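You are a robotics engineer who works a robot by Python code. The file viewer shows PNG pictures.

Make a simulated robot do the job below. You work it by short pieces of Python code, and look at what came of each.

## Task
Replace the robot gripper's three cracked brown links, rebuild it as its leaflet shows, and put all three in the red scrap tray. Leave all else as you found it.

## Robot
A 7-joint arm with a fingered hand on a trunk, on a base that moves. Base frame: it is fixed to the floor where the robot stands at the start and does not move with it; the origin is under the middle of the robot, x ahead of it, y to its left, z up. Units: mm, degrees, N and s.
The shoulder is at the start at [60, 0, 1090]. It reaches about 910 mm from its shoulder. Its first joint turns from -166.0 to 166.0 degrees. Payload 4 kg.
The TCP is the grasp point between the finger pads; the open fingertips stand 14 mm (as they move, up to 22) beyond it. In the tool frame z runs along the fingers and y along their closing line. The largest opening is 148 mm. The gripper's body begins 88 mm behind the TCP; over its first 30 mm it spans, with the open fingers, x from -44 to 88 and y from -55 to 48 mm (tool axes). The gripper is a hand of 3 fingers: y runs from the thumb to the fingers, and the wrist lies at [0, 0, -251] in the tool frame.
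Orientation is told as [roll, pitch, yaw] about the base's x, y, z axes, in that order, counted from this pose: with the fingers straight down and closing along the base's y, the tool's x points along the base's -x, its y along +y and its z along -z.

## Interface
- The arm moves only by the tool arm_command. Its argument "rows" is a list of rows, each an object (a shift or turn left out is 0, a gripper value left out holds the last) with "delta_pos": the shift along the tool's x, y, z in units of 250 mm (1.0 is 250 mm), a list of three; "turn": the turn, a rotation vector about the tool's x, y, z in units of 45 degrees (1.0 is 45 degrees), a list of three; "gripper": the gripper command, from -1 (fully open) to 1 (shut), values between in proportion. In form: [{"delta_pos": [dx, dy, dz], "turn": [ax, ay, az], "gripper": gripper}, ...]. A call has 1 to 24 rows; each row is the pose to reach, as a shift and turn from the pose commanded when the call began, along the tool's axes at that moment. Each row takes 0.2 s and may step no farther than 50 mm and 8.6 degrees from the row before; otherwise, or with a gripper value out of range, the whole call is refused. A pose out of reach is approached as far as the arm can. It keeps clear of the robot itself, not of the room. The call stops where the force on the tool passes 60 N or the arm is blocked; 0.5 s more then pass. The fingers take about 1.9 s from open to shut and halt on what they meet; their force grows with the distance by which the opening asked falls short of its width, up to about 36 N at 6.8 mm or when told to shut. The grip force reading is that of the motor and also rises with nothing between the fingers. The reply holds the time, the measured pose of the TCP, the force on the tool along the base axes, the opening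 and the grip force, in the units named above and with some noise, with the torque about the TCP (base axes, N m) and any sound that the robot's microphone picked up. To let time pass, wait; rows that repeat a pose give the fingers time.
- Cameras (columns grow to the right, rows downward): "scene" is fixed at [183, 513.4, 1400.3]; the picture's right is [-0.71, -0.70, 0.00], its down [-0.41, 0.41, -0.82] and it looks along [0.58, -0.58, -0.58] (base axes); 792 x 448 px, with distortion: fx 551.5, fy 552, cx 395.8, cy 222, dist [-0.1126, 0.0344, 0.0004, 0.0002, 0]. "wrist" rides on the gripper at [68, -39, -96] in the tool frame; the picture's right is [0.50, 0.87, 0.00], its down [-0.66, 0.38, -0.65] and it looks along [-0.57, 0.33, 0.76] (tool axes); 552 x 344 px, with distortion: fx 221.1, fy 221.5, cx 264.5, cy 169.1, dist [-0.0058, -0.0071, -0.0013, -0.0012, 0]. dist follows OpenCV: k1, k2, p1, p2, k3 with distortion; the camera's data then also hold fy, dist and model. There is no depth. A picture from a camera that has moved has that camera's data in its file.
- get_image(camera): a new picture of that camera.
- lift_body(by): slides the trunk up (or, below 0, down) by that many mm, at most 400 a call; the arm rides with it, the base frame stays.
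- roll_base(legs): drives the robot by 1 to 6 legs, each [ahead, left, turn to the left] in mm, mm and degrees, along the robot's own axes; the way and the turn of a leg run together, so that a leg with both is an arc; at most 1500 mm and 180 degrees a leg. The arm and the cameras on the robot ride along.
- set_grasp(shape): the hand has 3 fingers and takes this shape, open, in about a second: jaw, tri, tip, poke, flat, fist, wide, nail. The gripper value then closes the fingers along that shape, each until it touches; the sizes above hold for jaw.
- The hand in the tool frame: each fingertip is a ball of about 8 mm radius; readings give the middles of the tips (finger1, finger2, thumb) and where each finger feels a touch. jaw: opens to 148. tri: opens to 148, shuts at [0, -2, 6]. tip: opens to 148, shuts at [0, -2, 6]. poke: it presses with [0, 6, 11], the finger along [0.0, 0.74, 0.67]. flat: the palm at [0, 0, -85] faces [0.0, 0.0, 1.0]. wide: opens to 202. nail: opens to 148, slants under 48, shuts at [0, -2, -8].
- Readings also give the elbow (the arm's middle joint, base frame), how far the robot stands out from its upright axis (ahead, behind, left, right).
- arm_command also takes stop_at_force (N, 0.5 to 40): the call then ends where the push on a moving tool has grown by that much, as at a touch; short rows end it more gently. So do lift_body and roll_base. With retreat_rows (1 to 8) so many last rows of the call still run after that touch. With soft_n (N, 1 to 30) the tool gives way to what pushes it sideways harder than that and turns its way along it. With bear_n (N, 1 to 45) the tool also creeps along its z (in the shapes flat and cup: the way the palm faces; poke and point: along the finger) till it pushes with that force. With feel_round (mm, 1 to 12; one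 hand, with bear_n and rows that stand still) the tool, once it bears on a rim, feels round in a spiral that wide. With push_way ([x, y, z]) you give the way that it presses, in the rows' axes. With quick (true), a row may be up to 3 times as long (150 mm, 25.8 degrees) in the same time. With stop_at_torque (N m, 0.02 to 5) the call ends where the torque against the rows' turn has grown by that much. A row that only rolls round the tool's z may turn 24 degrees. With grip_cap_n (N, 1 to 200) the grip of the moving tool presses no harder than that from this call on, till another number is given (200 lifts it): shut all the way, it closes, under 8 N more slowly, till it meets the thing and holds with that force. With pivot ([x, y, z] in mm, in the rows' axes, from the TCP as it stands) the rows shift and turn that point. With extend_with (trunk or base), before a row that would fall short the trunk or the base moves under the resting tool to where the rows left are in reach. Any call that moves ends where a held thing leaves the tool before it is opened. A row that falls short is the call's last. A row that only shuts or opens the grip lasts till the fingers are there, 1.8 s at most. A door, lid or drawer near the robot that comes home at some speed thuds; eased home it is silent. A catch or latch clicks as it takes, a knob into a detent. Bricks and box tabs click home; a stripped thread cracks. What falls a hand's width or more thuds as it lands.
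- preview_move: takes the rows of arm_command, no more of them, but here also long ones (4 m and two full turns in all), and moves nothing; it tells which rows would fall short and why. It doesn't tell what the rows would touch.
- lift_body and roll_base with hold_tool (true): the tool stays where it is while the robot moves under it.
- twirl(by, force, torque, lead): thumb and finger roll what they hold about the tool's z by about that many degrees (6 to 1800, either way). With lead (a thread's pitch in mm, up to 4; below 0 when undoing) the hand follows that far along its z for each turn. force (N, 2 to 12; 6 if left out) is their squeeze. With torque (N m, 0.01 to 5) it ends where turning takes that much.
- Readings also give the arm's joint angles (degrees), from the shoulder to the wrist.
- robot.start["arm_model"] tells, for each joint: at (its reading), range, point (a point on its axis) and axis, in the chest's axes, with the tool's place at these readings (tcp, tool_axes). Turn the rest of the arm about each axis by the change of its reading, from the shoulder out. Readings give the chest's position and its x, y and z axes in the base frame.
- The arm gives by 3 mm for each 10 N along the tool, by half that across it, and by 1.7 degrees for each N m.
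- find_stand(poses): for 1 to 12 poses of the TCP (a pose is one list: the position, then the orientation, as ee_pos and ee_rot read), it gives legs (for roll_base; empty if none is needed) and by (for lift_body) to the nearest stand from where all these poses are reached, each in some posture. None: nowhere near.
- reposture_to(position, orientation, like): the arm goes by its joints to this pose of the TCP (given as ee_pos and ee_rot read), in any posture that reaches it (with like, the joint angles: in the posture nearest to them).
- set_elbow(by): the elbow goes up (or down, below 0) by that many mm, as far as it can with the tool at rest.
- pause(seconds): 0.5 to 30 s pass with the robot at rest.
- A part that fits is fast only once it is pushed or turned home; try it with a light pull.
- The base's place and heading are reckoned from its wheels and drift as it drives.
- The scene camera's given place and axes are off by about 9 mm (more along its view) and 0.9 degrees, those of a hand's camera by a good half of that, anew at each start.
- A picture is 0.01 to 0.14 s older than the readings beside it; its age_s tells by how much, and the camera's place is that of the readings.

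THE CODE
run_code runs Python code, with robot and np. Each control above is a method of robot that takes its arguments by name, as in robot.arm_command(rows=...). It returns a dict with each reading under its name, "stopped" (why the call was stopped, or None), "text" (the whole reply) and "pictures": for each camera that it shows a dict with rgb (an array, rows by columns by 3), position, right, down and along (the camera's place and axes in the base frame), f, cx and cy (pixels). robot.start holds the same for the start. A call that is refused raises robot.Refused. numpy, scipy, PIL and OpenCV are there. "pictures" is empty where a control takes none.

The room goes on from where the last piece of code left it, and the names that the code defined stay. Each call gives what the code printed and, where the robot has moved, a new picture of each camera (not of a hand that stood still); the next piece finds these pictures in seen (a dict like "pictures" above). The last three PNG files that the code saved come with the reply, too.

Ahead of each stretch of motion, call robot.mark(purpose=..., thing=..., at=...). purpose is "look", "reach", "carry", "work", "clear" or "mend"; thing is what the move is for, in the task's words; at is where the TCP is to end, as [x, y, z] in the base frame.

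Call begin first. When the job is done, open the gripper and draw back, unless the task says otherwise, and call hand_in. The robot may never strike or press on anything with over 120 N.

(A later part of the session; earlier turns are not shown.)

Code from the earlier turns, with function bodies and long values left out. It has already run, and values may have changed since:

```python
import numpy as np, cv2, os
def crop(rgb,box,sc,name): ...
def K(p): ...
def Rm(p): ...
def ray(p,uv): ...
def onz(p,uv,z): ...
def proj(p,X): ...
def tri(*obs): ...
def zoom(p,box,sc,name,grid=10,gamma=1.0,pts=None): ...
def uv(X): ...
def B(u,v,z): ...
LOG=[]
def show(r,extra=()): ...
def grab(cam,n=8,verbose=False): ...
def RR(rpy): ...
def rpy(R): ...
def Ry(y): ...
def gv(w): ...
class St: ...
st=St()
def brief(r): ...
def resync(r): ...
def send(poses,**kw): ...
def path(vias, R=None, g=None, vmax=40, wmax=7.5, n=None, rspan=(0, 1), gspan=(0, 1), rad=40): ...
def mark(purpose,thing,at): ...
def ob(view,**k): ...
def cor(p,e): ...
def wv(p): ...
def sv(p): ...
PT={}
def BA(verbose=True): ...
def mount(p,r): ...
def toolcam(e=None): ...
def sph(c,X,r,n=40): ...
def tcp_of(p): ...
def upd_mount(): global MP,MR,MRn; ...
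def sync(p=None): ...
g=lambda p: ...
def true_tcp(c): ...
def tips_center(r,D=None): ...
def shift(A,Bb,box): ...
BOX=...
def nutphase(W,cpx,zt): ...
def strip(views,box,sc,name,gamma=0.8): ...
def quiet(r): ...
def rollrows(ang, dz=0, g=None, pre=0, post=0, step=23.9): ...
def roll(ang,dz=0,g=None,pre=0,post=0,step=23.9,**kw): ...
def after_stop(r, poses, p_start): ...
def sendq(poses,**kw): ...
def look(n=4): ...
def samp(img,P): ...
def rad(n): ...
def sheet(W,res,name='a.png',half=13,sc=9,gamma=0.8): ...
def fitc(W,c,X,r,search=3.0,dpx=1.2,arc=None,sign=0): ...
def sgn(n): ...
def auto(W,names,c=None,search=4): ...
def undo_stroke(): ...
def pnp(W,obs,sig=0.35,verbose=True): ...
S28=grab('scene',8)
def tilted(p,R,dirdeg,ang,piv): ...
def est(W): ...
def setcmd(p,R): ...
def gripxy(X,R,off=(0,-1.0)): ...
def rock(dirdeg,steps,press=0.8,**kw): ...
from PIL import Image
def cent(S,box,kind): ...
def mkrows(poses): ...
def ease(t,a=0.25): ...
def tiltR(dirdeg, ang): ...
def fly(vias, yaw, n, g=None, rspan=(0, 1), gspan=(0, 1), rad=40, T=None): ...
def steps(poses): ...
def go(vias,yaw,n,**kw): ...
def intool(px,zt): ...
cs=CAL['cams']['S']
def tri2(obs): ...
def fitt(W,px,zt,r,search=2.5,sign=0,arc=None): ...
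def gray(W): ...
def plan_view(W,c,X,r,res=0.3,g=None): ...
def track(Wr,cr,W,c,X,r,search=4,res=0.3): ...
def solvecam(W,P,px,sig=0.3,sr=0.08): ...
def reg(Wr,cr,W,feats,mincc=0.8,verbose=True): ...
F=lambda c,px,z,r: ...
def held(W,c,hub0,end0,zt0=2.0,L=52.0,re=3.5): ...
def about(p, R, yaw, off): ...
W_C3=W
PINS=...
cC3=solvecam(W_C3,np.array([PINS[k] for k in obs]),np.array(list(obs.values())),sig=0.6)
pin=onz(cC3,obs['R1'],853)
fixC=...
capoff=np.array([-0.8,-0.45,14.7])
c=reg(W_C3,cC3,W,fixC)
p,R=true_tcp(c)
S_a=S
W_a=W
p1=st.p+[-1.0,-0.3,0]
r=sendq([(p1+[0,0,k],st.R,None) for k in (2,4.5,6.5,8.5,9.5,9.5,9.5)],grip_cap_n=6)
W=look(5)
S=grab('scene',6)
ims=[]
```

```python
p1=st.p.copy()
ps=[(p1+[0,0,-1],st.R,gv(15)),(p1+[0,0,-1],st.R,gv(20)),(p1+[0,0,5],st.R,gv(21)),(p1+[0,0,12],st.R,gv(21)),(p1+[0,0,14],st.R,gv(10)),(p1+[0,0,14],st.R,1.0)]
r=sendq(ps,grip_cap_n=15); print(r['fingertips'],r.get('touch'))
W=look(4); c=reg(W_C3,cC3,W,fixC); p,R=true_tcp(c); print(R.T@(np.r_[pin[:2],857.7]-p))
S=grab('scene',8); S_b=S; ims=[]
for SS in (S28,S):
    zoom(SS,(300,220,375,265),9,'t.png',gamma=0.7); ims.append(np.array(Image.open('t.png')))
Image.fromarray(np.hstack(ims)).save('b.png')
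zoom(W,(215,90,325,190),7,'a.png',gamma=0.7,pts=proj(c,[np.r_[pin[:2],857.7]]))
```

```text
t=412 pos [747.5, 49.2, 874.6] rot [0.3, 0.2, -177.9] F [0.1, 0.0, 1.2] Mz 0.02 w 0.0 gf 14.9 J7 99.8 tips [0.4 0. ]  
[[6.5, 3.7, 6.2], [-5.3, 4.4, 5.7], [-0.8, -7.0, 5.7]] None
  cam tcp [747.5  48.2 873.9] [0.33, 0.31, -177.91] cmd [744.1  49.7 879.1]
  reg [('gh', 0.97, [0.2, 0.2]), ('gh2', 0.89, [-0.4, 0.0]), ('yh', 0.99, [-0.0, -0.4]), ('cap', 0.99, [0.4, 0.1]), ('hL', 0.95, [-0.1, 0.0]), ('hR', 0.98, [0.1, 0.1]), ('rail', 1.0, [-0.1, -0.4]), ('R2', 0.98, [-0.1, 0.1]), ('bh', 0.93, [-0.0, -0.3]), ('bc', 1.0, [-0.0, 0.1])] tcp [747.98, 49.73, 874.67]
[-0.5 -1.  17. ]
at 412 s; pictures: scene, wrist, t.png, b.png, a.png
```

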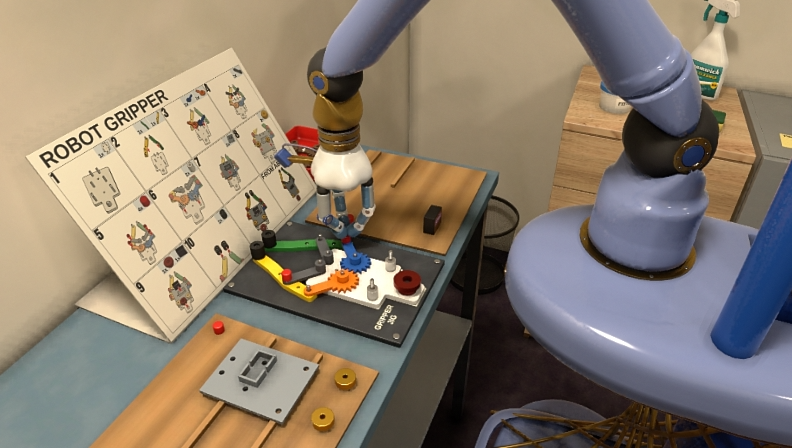

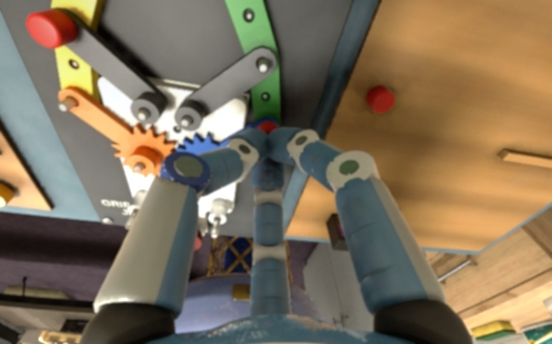

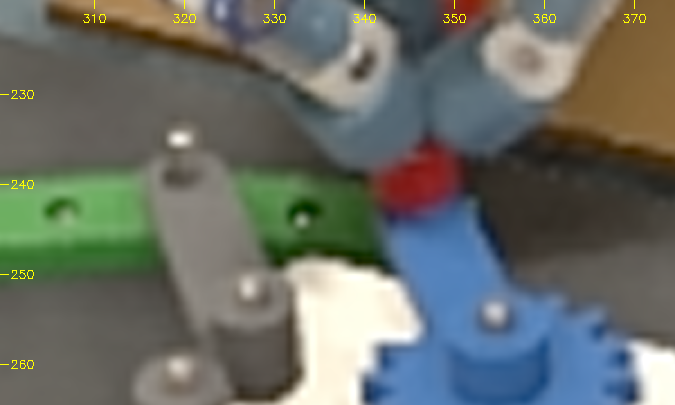

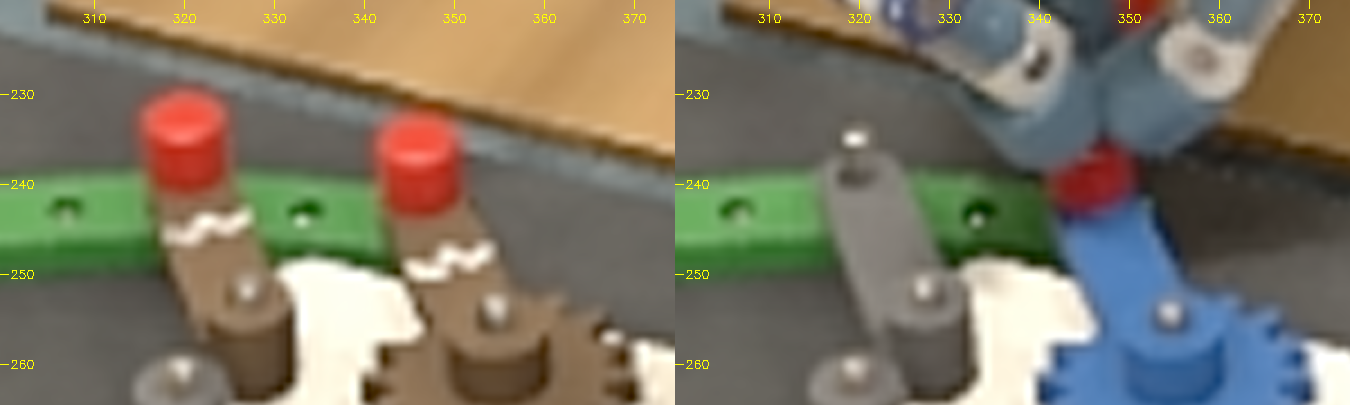

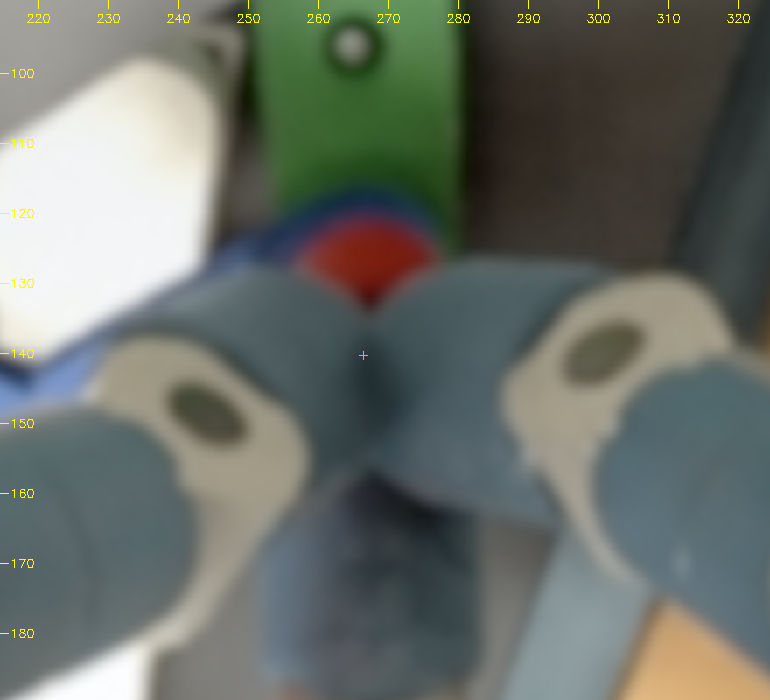

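```python
p1=st.p.copy()
r=sendq([(p1+[0,0,-k],st.R,None) for k in (2.5,5,7,9,10.5,12,12)],stop_at_force=24)
print(r['fingertips'],r.get('touch'))
W=look(4); c=reg(W_C3,cC3,W,fixC)
S=grab('scene',8); ims=[]
for SS in (S_b,S):
    zoom(SS,(300,220,375,265),9,'t.png',gamma=0.7); ims.append(np.array(Image.open('t.png')))
Image.fromarray(np.hstack(ims)).save('b.png')
zoom(W,(215,90,325,190),7,'a.png',gamma=0.7,pts=proj(c,[np.r_[pin[:2],857.7]]))
```

```text
t=414 pos [747.0, 49.4, 872.9] rot [0.3, 0.3, -178.0] F [-0.1, -0.3, 4.8] Mz 0.0 w 0.0 gf 14.8 J7 99.8 tips [0.3 0.6] snap stopped in row 7: the force on the tool changed by as much as was asked; the commanded pose now lies on the ro
[[5.7, 4.3, 5.9], [-5.9, 2.6, 6.4], [0.2, -5.9, 6.8]] None
  cam tcp [747.5  50.4 873. ] [0.35, 0.33, -178.02] cmd [744.1  49.7 872.9]
  reg [('gh', 0.98, [0.1, 0.2]), ('gh2', 0.83, [-0.4, 0.1]), ('yh', 0.99, [-0.0, -0.3]), ('cap', 0.99, [0.2, -0.0]), ('hL', 0.93, [-0.1, 0.2]), ('hR', 0.96, [0.3, 0.1]), ('rail', 1.0, [-0.0, -0.6]), ('R2', 0.97, [-0.2, -0.0]), ('bh', 0.9, [0.0, -0.3]), ('bc', 1.0, [-0.0, 0.1])] tcp [748.58, 50.47, 872.43]
at 414 s; pictures: scene, wrist, t.png, b.png, a.png
```

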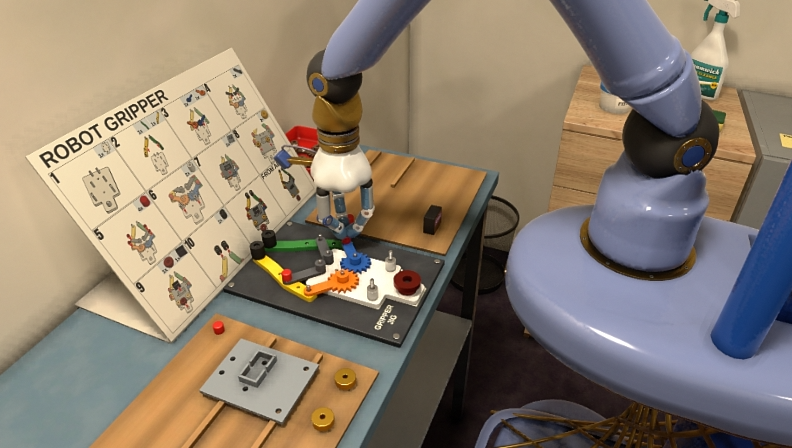

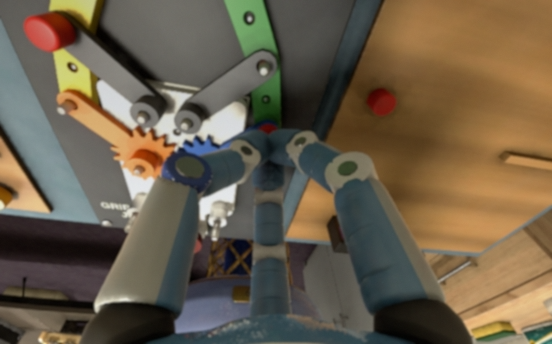

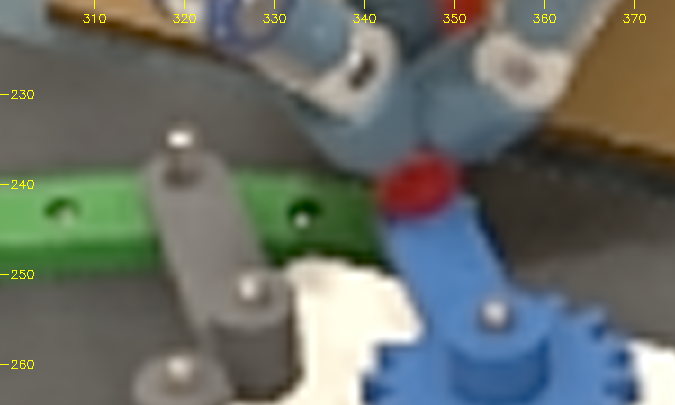

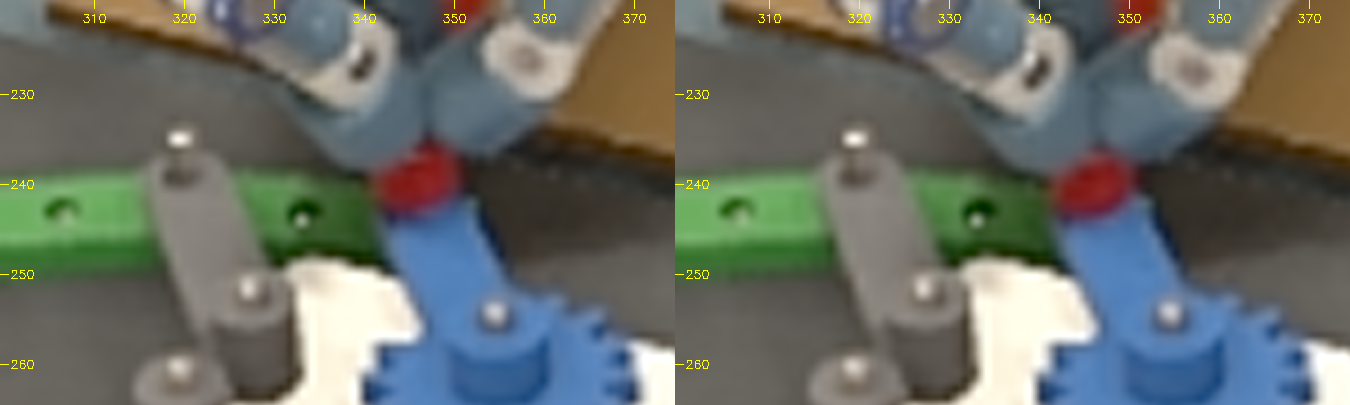

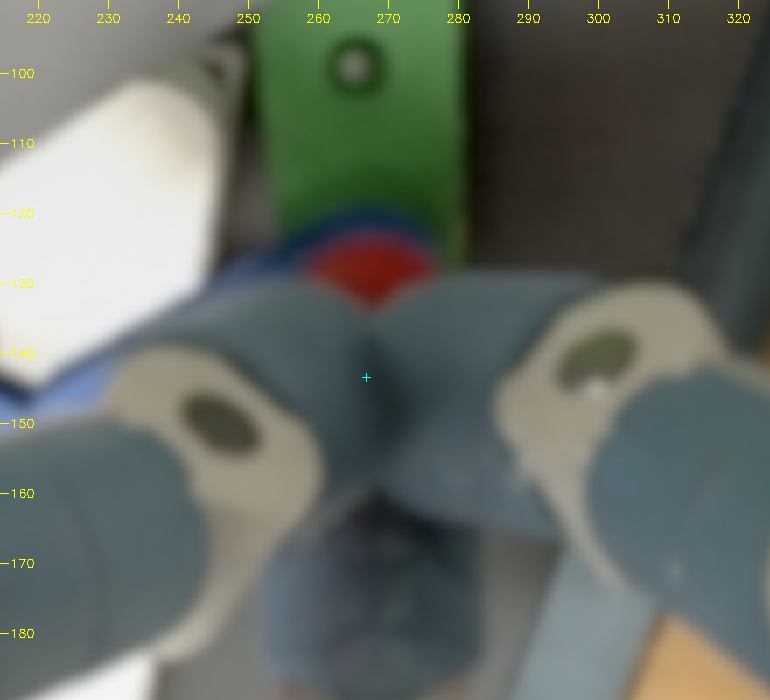

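```python
print([(L['time_s'],L['heard']) for L in LOG if L.get('heard')])
st.p[2]=875.5; p1=st.p.copy()
ps=[(p1+[0,0,3],st.R,gv(8)),(p1+[0,0,3],st.R,gv(20)),(p1+[0,0,-3],st.R,gv(22)),(p1+[0,0,-10],st.R,gv(22)),(p1+[0,0,-11.5],st.R,gv(20)),(p1+[0,0,-11.5],st.R,1.0),(p1+[0,0,-11.5],st.R,1.0)]
r=sendq(ps,grip_cap_n=5); print(r['fingertips'],r.get('touch'))
S_a=grab('scene',6); W_a=look(3)
r=sendq([(p1+[0,0,k],st.R,None) for k in (-10,-8.3,-8.3)])
W=look(4); S=grab('scene',6)
print({k:shift(S_a,S,BOX[k]) for k in ('green2','padR','knob')},shift(S_a,S,(313,231,327,246)))
ims=[]
for WW in (W_a,W):
    zoom(WW,(225,40,315,190),6,'t.png',gamma=0.6); ims.append(np.array(Image.open('t.png')))
Image.fromarray(np.hstack(ims)).save('a.png'); ims=[]
for SS in (S_a,S):
    zoom(SS,(300,220,375,270),9,'t.png',gamma=0.7); ims.append(np.array(Image.open('t.png')))
Image.fromarray(np.hstack(ims)).save('b.png')
```

```text
[(7.9, 'pop'), (246.9, 'pop'), (269.8, 'pop, pop'), (413.8, 'snap')]
  t=417 pos [748.6, 50.6, 860.4] rot [0.3, 0.2, -178.0] F [0.22, -0.79, 0.0] Mz -0.06 w 10.0 gf 3.6 J7 99.0 tips [-1.4  0.2]  
[[10.7, 6.0, 6.2], [-13.0, 6.9, 5.5], [-0.1, -13.1, 6.1]] [[5.7, 2.8, 6.2], [-8.2, 4.1, 6.2], [-0.2, -5.6, 7.5]]
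  cam tcp [748.4  51.5 860.5] [0.23, 0.29, -178.0] cmd [744.1  49.7 864. ]
  t=418 pos [747.6, 49.4, 864.7] rot [0.3, 0.3, -178.0] F [1.1, 0.1, -0.2] Mz 0.02 w 9.8 gf 3.4 J7 99.1 tips [-1.4  0.2]  
  cam tcp [746.8  49.  865.4] [0.25, 0.22, -177.94] cmd [744.1  49.7 867.2]
{'green2': [0.45, -0.53, 0.99], 'padR': [0.23, -0.01, 1.0], 'knob': [0.0, -0.0, 1.0]} [0.12, -1.13, 0.93]
at 418 s; pictures: scene, wrist, a.png, t.png, b.png
```

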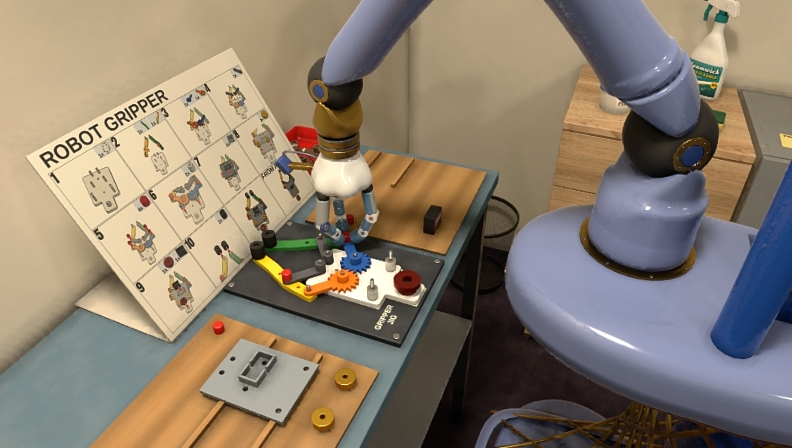

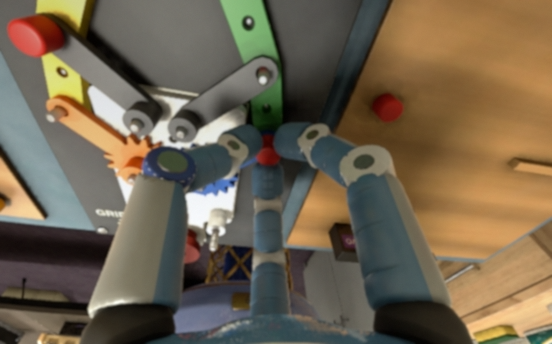

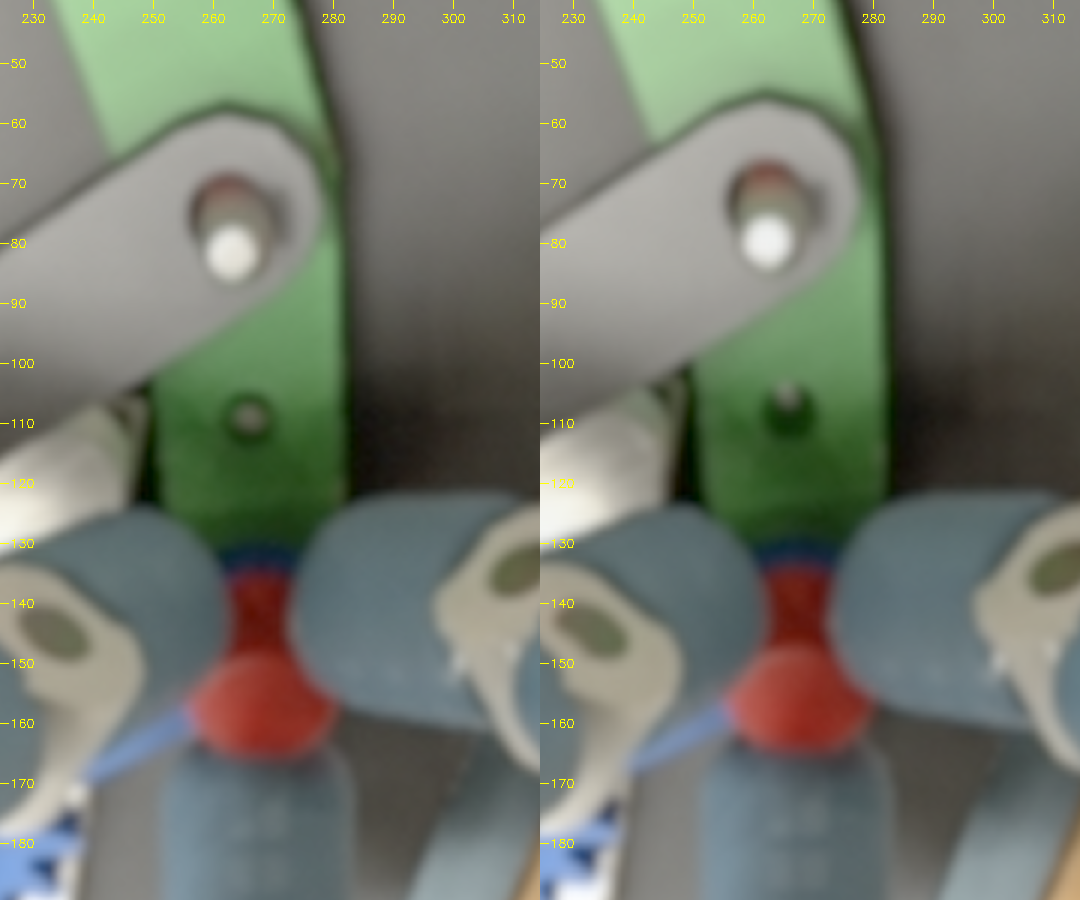

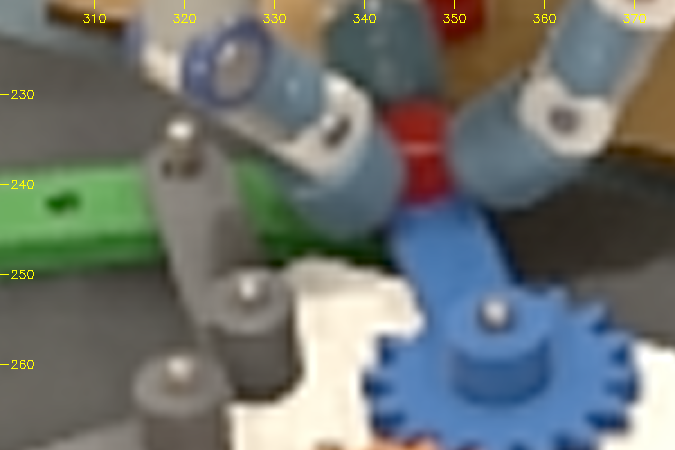

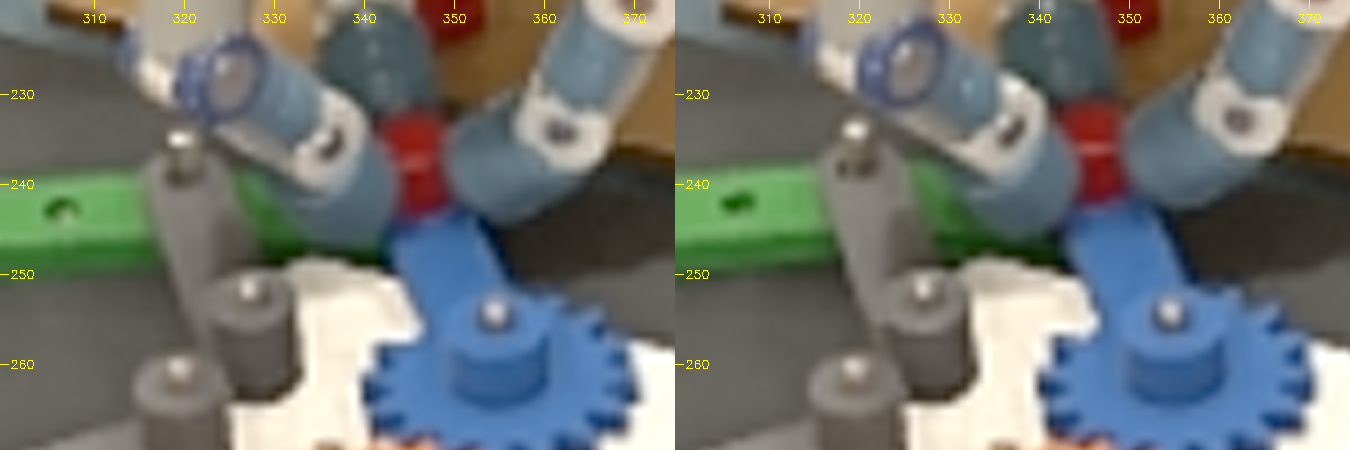

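```python
mark('clear','red cap for the blue link',p1+[0,0,8])
r=sendq([(p1+[0,0,-10.5],st.R,None),(p1+[0,0,-12],st.R,None),(p1+[0,0,-12],st.R,gv(16)),(p1+[0,0,-11.5],st.R,gv(22)),(p1+[0,0,-7],st.R,gv(23))])
off=st.p-np.array(r['ee_pos']); off=np.array([-3.2,0,3.8])
q,_=fitc(W_C3,cC3,onz(cC3,(378,94),840),7,3); X=onz(cC3,q,840); print(uv(X))
tgt=np.r_[gripxy(X,st.R),862.0]+off
mark('reach','red cap for the grey link',np.r_[tgt[:2],842])
r=go([st.p+[0,0,22],tgt+[0,0,22],tgt],-178,8,rad=18)
W=look(4); W_D0=W; S=grab('scene',4)
q,h,ring=fitt(W,(267,136.5),21,7.0,5); print(q,h)
zoom(W,(215,90,325,190),7,'a.png',gamma=0.7,pts=list(ring[::4])); print(shift(S_b,S,BOX['green2']),shift(S_b,S,BOX['padR']))
```

```text
t=420 pos [749.8, 49.2, 864.0] rot [0.3, 0.2, -178.0] F [0.7, -0.3, -0.1] Mz 0.0 w 21.5 gf 0.0 J7 99.2 tips [-0.1  0.5]  
[ 742.6 -305.5  840. ]
  steps 18.7 0.0
  t=422 pos [802.3, -8.8, 864.3] rot [0.3, 0.1, -177.9] F [0.4, 0.0, -0.2] Mz -0.02 w 21.5 gf 0.1 J7 89.7 tips [-0.1  0.5]  
  cam tcp [804.5  -7.8 861.8] [0.25, 0.13, -177.88] cmd [799.8  -6.1 865.8]
[265.5 136.9] [-1.  -1.3 21. ]
[0.48, 0.02, 1.0] [0.36, -0.15, 1.0]
at 422 s; pictures: scene, wrist, a.png
```

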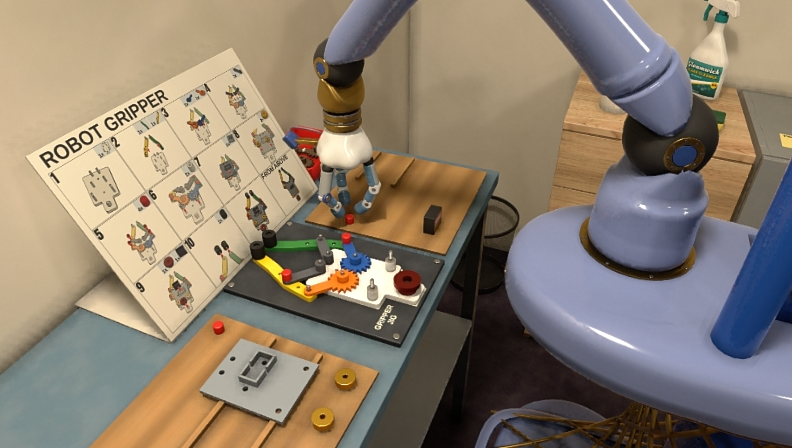

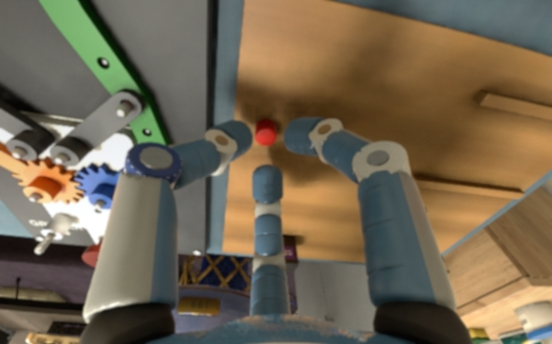

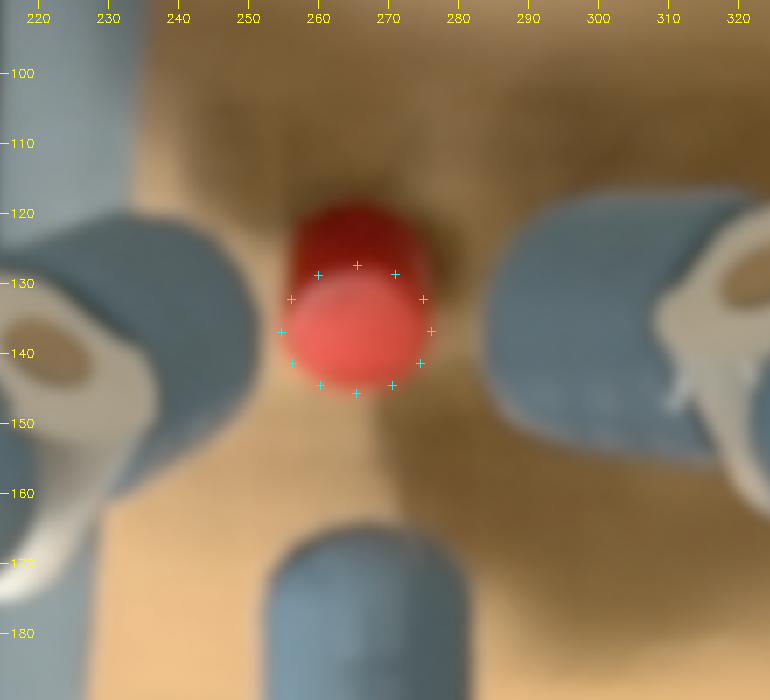

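```python
tgt=st.p+st.R@np.array([-1.0,-0.2,0])+[0,0,-19.6]
r=sendq(path([tgt+[0,0,9],tgt],n=4,rad=8),stop_at_force=1.5)
W=look(3); q,h,ring=fitt(W,(267,154.5),1.7,7.0,5); print(q,h,r.get('touch'))
assert np.linalg.norm(h[:2]-[-0.5,-0.6])<3 and not r['stopped']
p0=st.p+st.R@np.array([h[0]+0.5,h[1]+0.6,0])*0.8
r=sendq([(p0,st.R,gv(18)),(p0,st.R,1.0),(p0,st.R,1.0)],grip_cap_n=5)
print(r['fingertips'],r.get('touch'))
W=look(3); W_D2=W; zoom(W,(215,90,325,190),7,'b.png',gamma=0.7)
assert r['gripper_width']>6
tgt=np.r_[gripxy(PINS['R2'],st.R),886.0]+off
mark('carry','red cap for the grey link',np.r_[tgt[:2],859])
r=go([st.p+[0,0,48],tgt+[0,0,3],tgt],-178,8,rad=22)
W=look(6); W_D3=W
zoom(W,(0,0,552,260),2.6,'c.png',gamma=0.8,grid=20,pts=proj(wv(W),list(PINS.values())))
zoom(W,(215,90,325,190),7,'a.png',gamma=0.7,pts=proj(wv(W),[PINS['R2']])); print(proj(wv(W),list(PINS.values())))
```

```text
t=423 pos [801.9, -7.7, 842.2] rot [0.3, 0.2, -178.0] F [-0.1, 0.3, 0.4] Mz 0.01 w 21.5 gf 0.0 J7 88.9 tips [-0.1  0.5]  
  cam tcp [803.8  -7.7 843.8] [0.32, 0.25, -177.95] cmd [798.8  -5.9 846.2]
[268.5 155.1] [-0.3  0.2  1.7] None
  t=424 pos [803.4, -8.4, 843.7] rot [0.3, 0.2, -178.0] F [0.14, 0.28, 0.59] Mz -0.02 w 10.9 gf 5.3 J7 88.8 tips [ 0.3 -0.5]  
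[[11.5, 7.1, 5.8], [-10.9, 7.1, 6.5], [0.4, -14.0, 5.6]] [[6.5, 3.2, 6.3], [-4.4, 3.9, 6.6], [-0.2, -8.1, 6.3]]
  cam tcp [801.9  -7.3 843.5] [0.25, 0.18, -177.95] cmd [799.   -6.5 846.2]
  steps 20.7 0.0
  t=426 pos [782.9, 75.8, 886.8] rot [0.3, 0.2, -177.9] F [0.5, -0.7, -0.3] Mz 0.02 w 11.0 gf 4.6 J7 101.7 tips [ 0.3 -0.5]  
  cam tcp [783.7  74.7 887.1] [0.37, 0.18, -177.95] cmd [779.   74.  889.8]
[[268.1 173.2]
 [265.9 128.1]
 [205.7 165. ]
 [172.7 160.7]
 [110.9 153.3]]
at 426 s; pictures: scene, wrist, b.png, c.png, a.png
```

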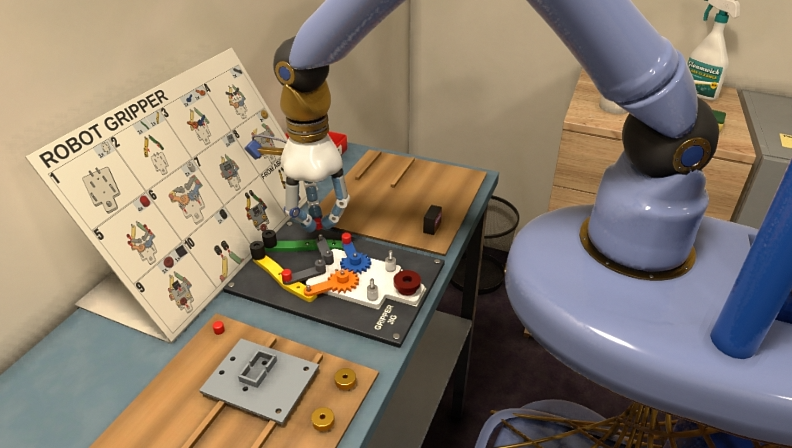

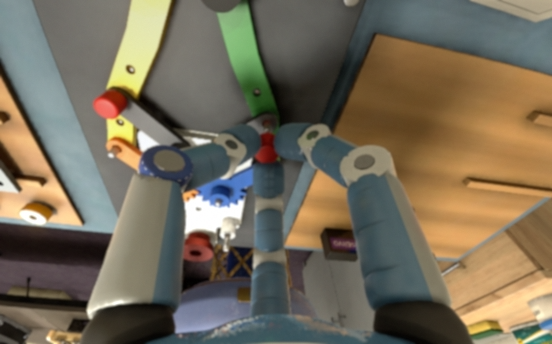

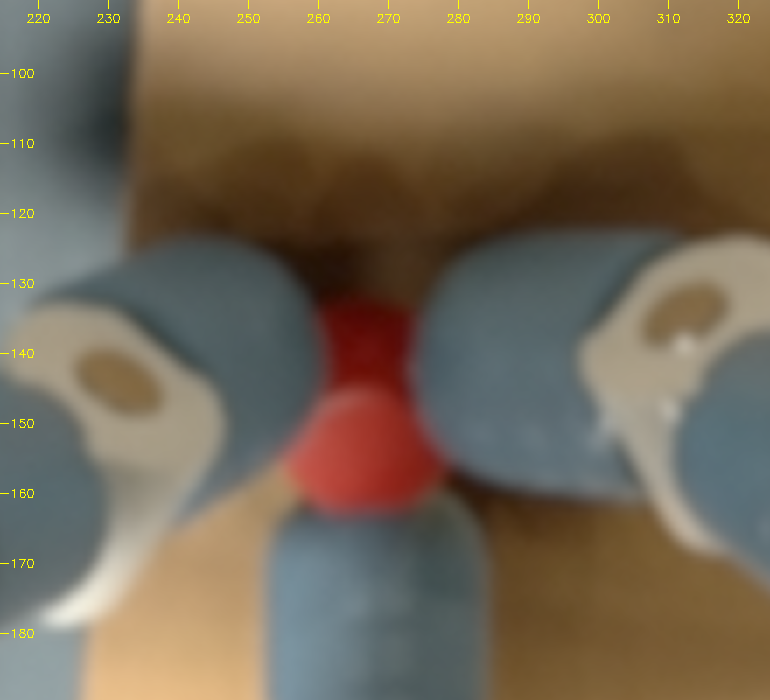

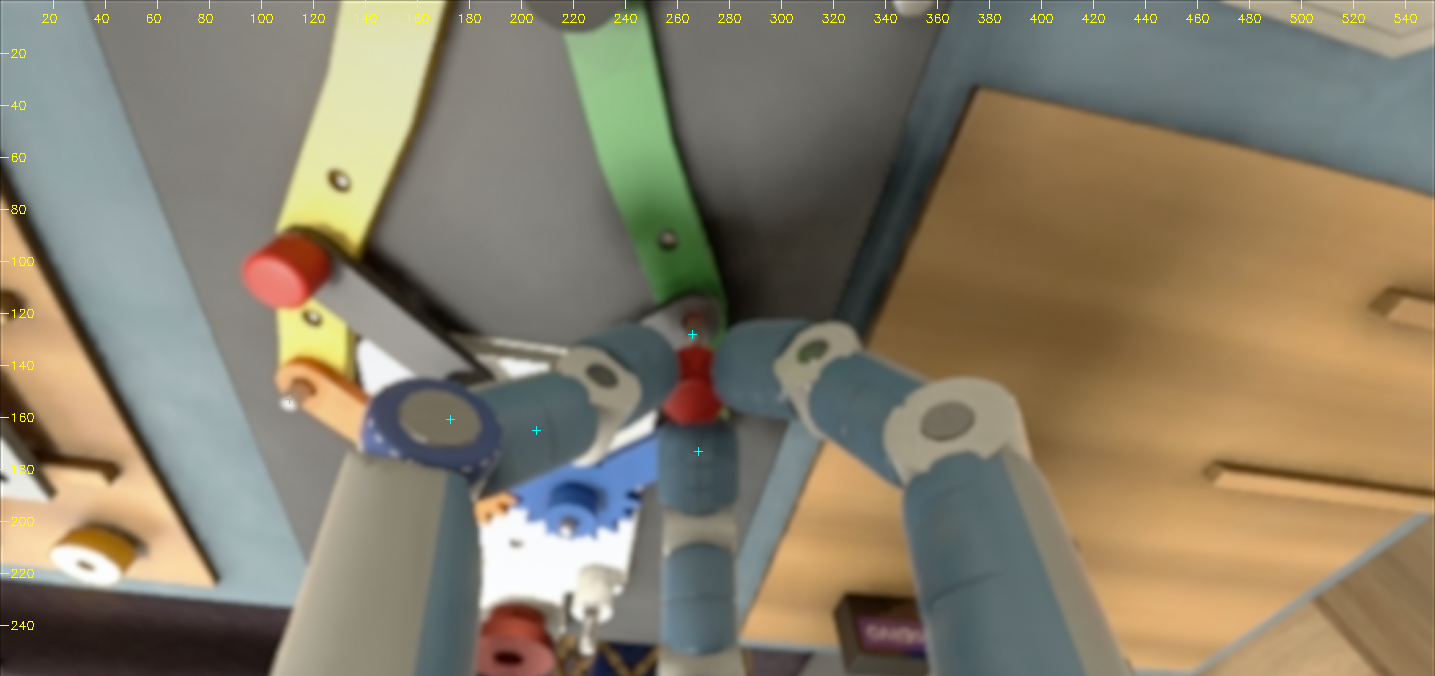

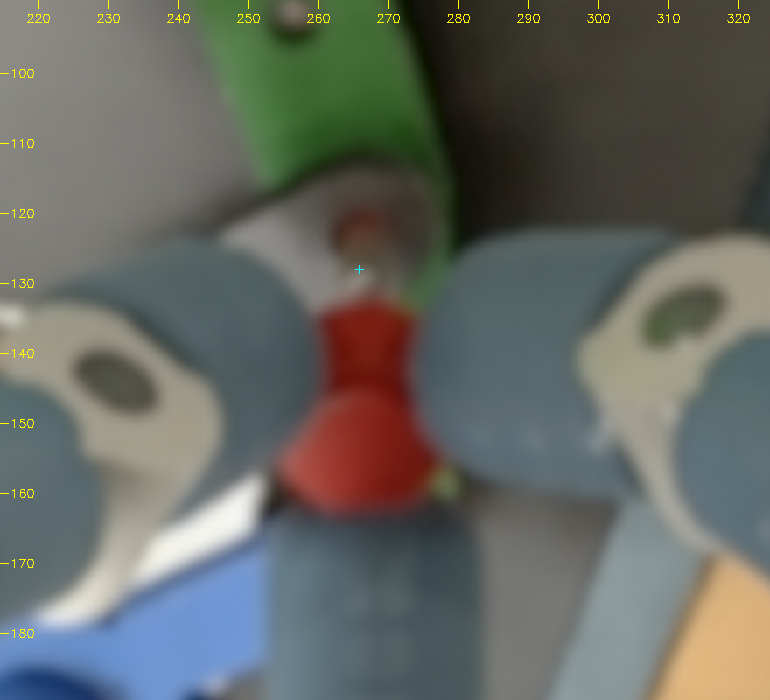

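```python
cD3=solvecam(W_D3,np.array([PINS['R2']+B(-0.6,0,0),PINS['L1'],PT['bR_fl'],B(677,-193.4,860.5)]),np.array([(266,129.8),(110.3,155),(375,33),(218.5,202.5)]),sig=1.0)
p,R=true_tcp(cD3); print(p)
pin=onz(cD3,(266,129.8),853); print(uv(pin),R.T@(pin-p))
h=intool((266.3,154.3),2.2); capoff=np.r_[h[:2]+[-0.2,0.1],15.2]; print(capoff,intool((266.8,132.3),15.2)[:2]@[0.867,-0.497]-7,capoff[:2]@[0.867,-0.497])
fixD={'gh':F(cD3,(256,91),838.8,5),'yh':F(cD3,(130,69),838.8,6),'yh2':F(cD3,(120,121.5),838.8,4),'bc':F(cD3,(376,35),827,10),'rail':F(cD3,(466,182),831,8),'rail2':F(cD3,(532,116),831,8),'bcL':F(cD3,(82,223),827,10),'bh':F(cD3,(198,208.5),838.8,4),'nut':F(cD3,(33,217),841,10),'capL2':F(cD3,(108,106),857.7,8)}
e_=pin-(p+R@capoff); e_[2]=0; print(uv(e_))
p0=st.p+e_+B(0,0.5,0)
r=sendq([(p0+[0,0,-k],st.R,None) for k in (4,10,15.5)],stop_at_force=1.5)
W=look(5); c=reg(W_D3,cD3,W,fixD); p,R=true_tcp(c); print('cap bottom',uv(p+R@capoff),'pin',uv(pin))
zoom(W,(215,90,325,190),7,'a.png',gamma=0.7,pts=proj(c,[pin]))
```

```text
[784.4  75.2 886.8]
[ 753.  -223.6  853. ] [-2.6  0.1 33.8]
[-0.9 -1.  15.2] -0.15553279767792905 -0.3500438112348896
[-1.9 -0.6  0. ]
  t=427 pos [782.3, 73.1, 870.5] rot [0.3, 0.2, -178.0] F [-0.1, 0.1, 0.0] Mz -0.02 w 11.4 gf 5.0 J7 100.9 tips [-0.1 -0.8]  
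  cam tcp [781.6  73.4 870.5] [0.24, 0.27, -178.0] cmd [777.3  73.2 874.3]
  reg [('yh', 1.0, [0.1, -0.1]), ('yh2', 0.98, [0.1, -0.2]), ('bc', 0.98, [0.1, -0.1]), ('rail', 0.99, [-0.3, 0.1]), ('bcL', 1.0, [0.0, 0.2]), ('bh', 1.0, [0.1, -0.0]), ('nut', 0.99, [0.2, 0.1]), ('capL2', 0.98, [-0.5, 0.1])] tcp [784.27, 74.21, 870.77]
cap bottom [ 754.4 -223.8  855.6] pin [ 753.  -223.6  853. ]
at 427 s; pictures: scene, wrist, a.png
```

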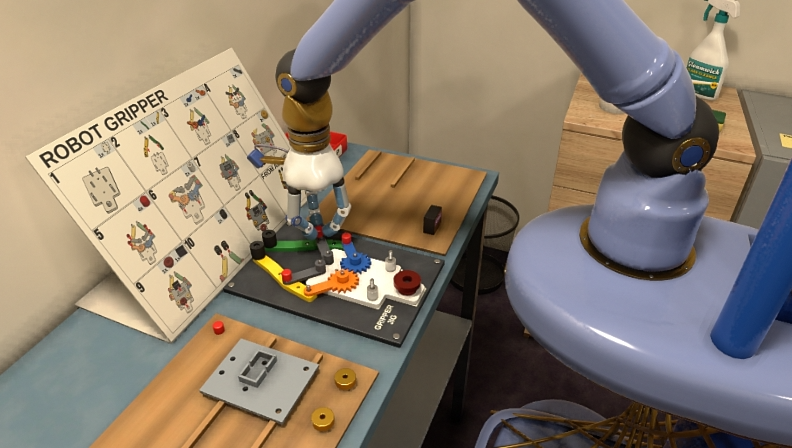

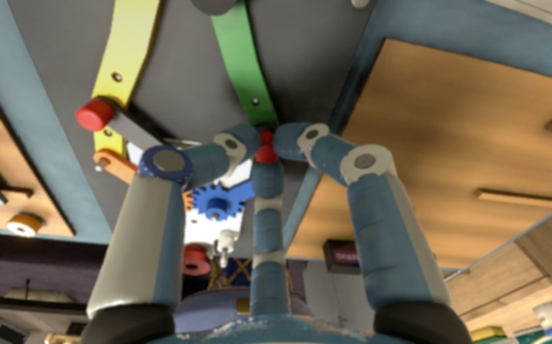

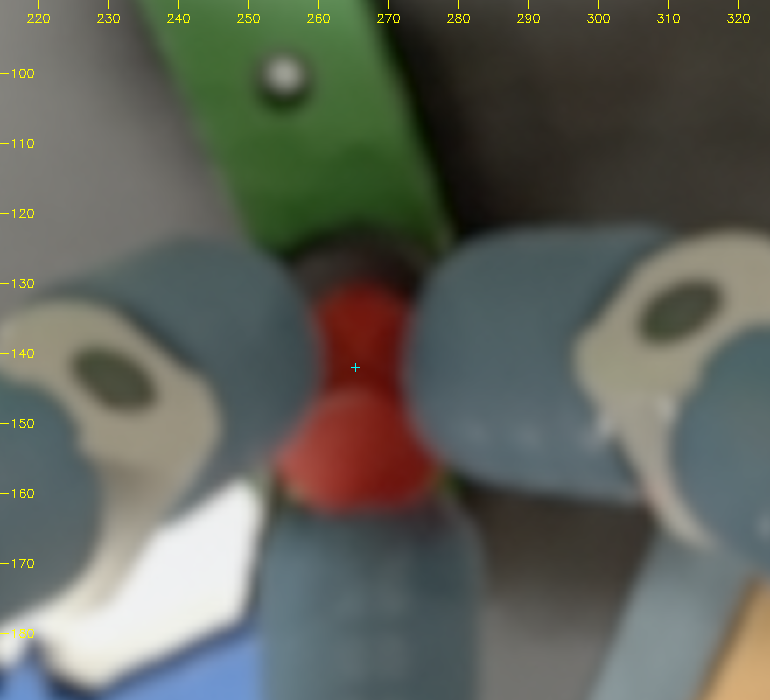

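```python
W8=grab('wrist',12); ims=[]
for WW in (W_D2,W_D3,W8):
    zoom(WW,(248,112,286,170),12,'t.png',gamma=0.55); ims.append(np.array(Image.open('t.png')))
Image.fromarray(np.hstack(ims)).save('a.png')
S=grab('scene',10); zoom(S,(300,210,345,255),16,'b.png',gamma=0.6,pts=proj(cs,[pin,p+R@capoff]))
print(r['fingertips'],r.get('touch'))
```

```text
[[11.2, 6.0, 6.5], [-11.6, 5.8, 5.4], [0.4, -14.0, 5.6]] [[6.5, 3.0, 6.7], [-6.7, 3.6, 5.4], [0.5, -8.3, 5.9]]
at 427 s; pictures: t.png, a.png, b.png
```

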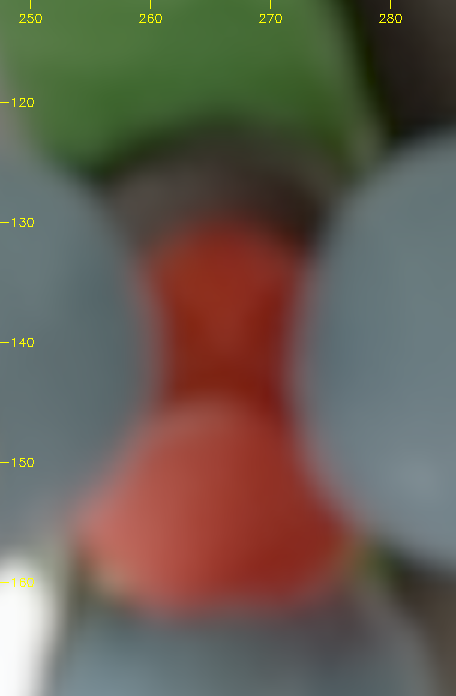

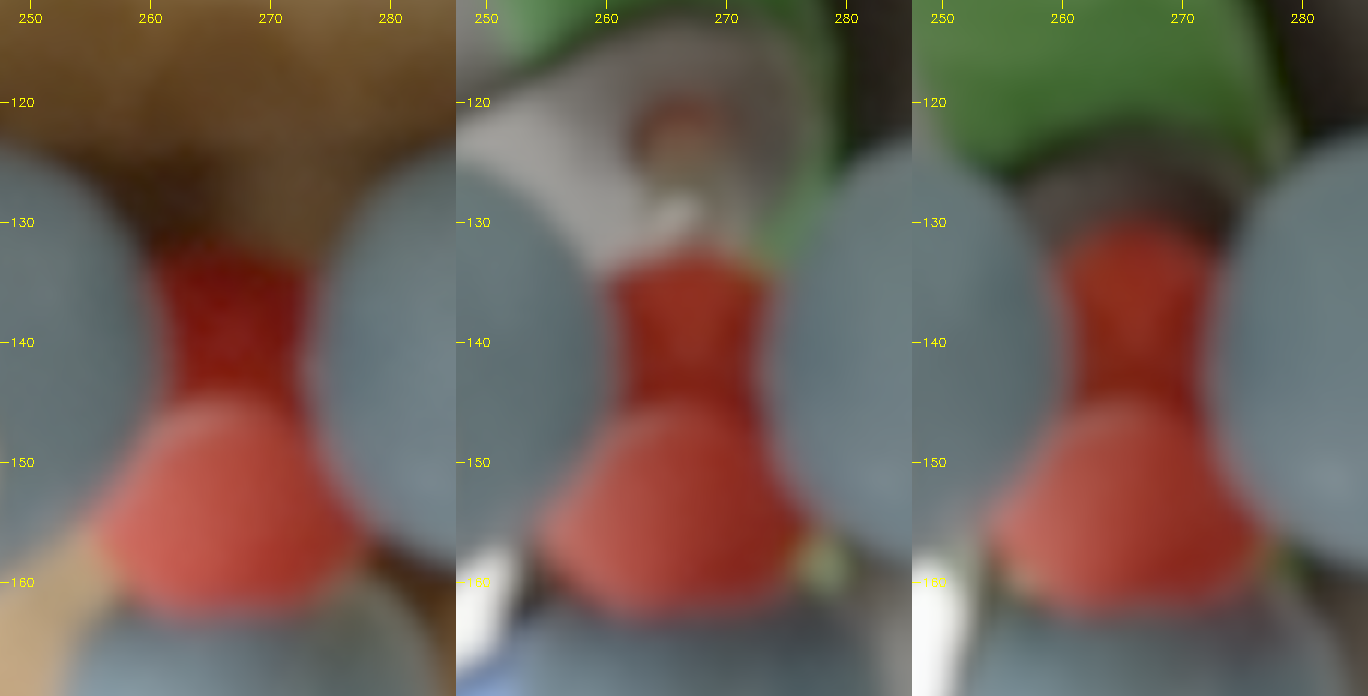

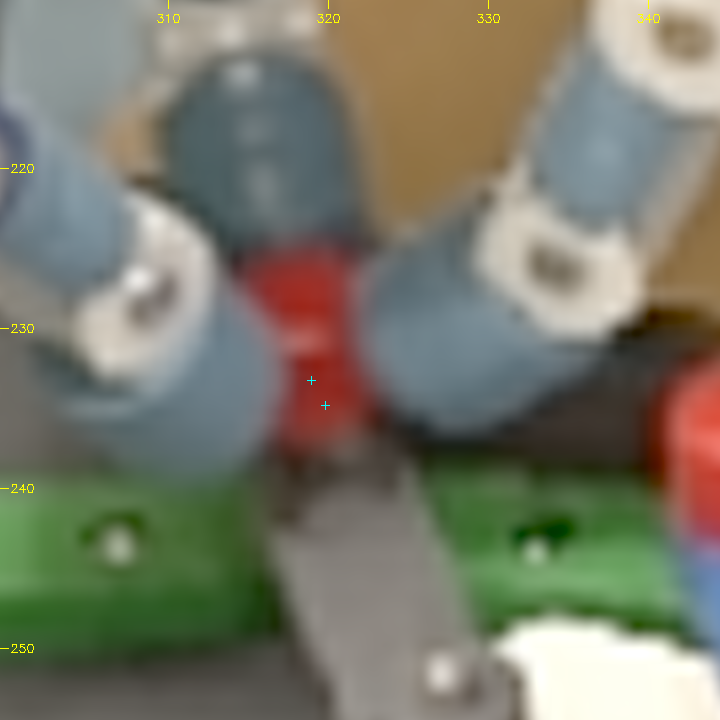

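```python
p0=st.p+B(-1.4,0.0,0)
r=sendq([(p0+[0,0,-k],st.R,None) for k in (0.5,2.5,5,8)],stop_at_force=1.8)
W=look(5); c=reg(W_D3,cD3,W,fixD); p,R=true_tcp(c); print('cap bottom',uv(p+R@capoff),'pin',uv(pin))
zoom(W,(215,90,325,190),7,'a.png',gamma=0.7,pts=proj(c,[pin]))
```

```text
t=428 pos [780.3, 72.9, 869.6] rot [0.3, 0.2, -178.0] F [-0.4, 0.5, -0.1] Mz 0.0 w 12.0 gf 4.7 J7 100.8 tips [-0.6 -1.1]  stopped in row 4: the force on the tool changed by as much as was asked; the commanded pose now lies on the ro
  cam tcp [779.9  72.1 868.9] [0.29, 0.28, -177.93] cmd [776.   72.7 869.6]
  reg [('gh', 0.82, [0.1, -0.3]), ('yh', 1.0, [0.1, -0.1]), ('yh2', 0.98, [0.1, -0.1]), ('bc', 0.98, [0.1, -0.0]), ('rail', 0.99, [-0.4, 0.1]), ('bcL', 1.0, [0.0, 0.3]), ('bh', 0.99, [-0.0, -0.1]), ('nut', 0.99, [0.1, 0.1]), ('capL2', 0.98, [-0.4, 0.2])] tcp [780.48, 73.02, 869.13]
cap bottom [ 750.5 -223.5  853.9] pin [ 753.  -223.6  853. ]
at 429 s; pictures: scene, wrist, a.png
```

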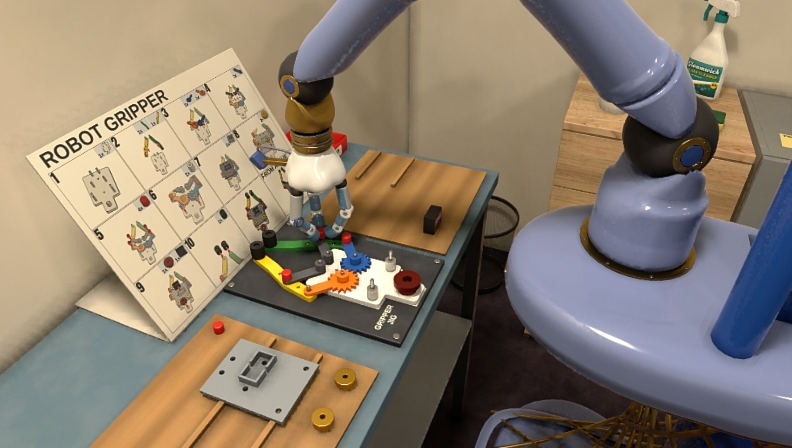

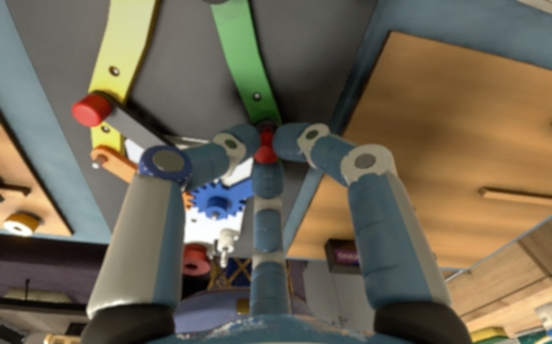

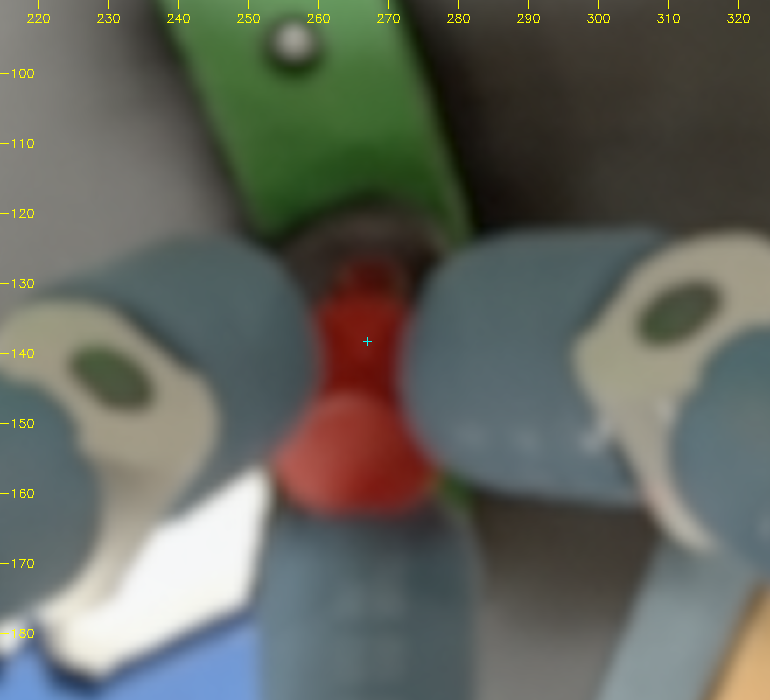

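```python
mark('mend','red cap for the grey link',st.p+B(2,-0.4,0))
p0=st.p+B(1.9,-0.4,0.6)
r=sendq([(p0,st.R,None)]*2)
W=look(5); c=reg(W_D3,cD3,W,fixD); p,R=true_tcp(c); 
capoff=np.r_[intool((265.4,154.5),2.0)[:2]+[-0.1,0.1],15.0]
print('cap bottom',uv(p+R@capoff),'pin',uv(pin))
zoom(W,(215,90,325,190),7,'a.png',gamma=0.7,pts=proj(c,[pin]))
```

```text
t=429 pos [781.4, 74.0, 868.8] rot [0.3, 0.2, -178.0] F [-0.1, 0.5, 0.6] Mz -0.01 w 12.1 gf 5.1 J7 100.9 tips [-0.6 -1.1]  
  cam tcp [782.8  73.5 869.9] [0.28, 0.28, -177.99] cmd [777.9  73.  870.2]
  reg [('gh', 0.85, [0.1, 0.1]), ('yh', 1.0, [0.1, -0.2]), ('yh2', 0.98, [0.1, -0.1]), ('bc', 0.98, [0.1, -0.1]), ('rail', 0.99, [-0.5, 0.0]), ('bcL', 1.0, [-0.0, 0.2]), ('bh', 0.99, [0.0, -0.1]), ('nut', 0.99, [0.2, 0.1]), ('capL2', 0.97, [-0.4, 0.2])] tcp [782.69, 73.57, 869.53]
cap bottom [ 752.7 -223.3  854.5] pin [ 753.  -223.6  853. ]
at 429 s; pictures: scene, wrist, a.png
```

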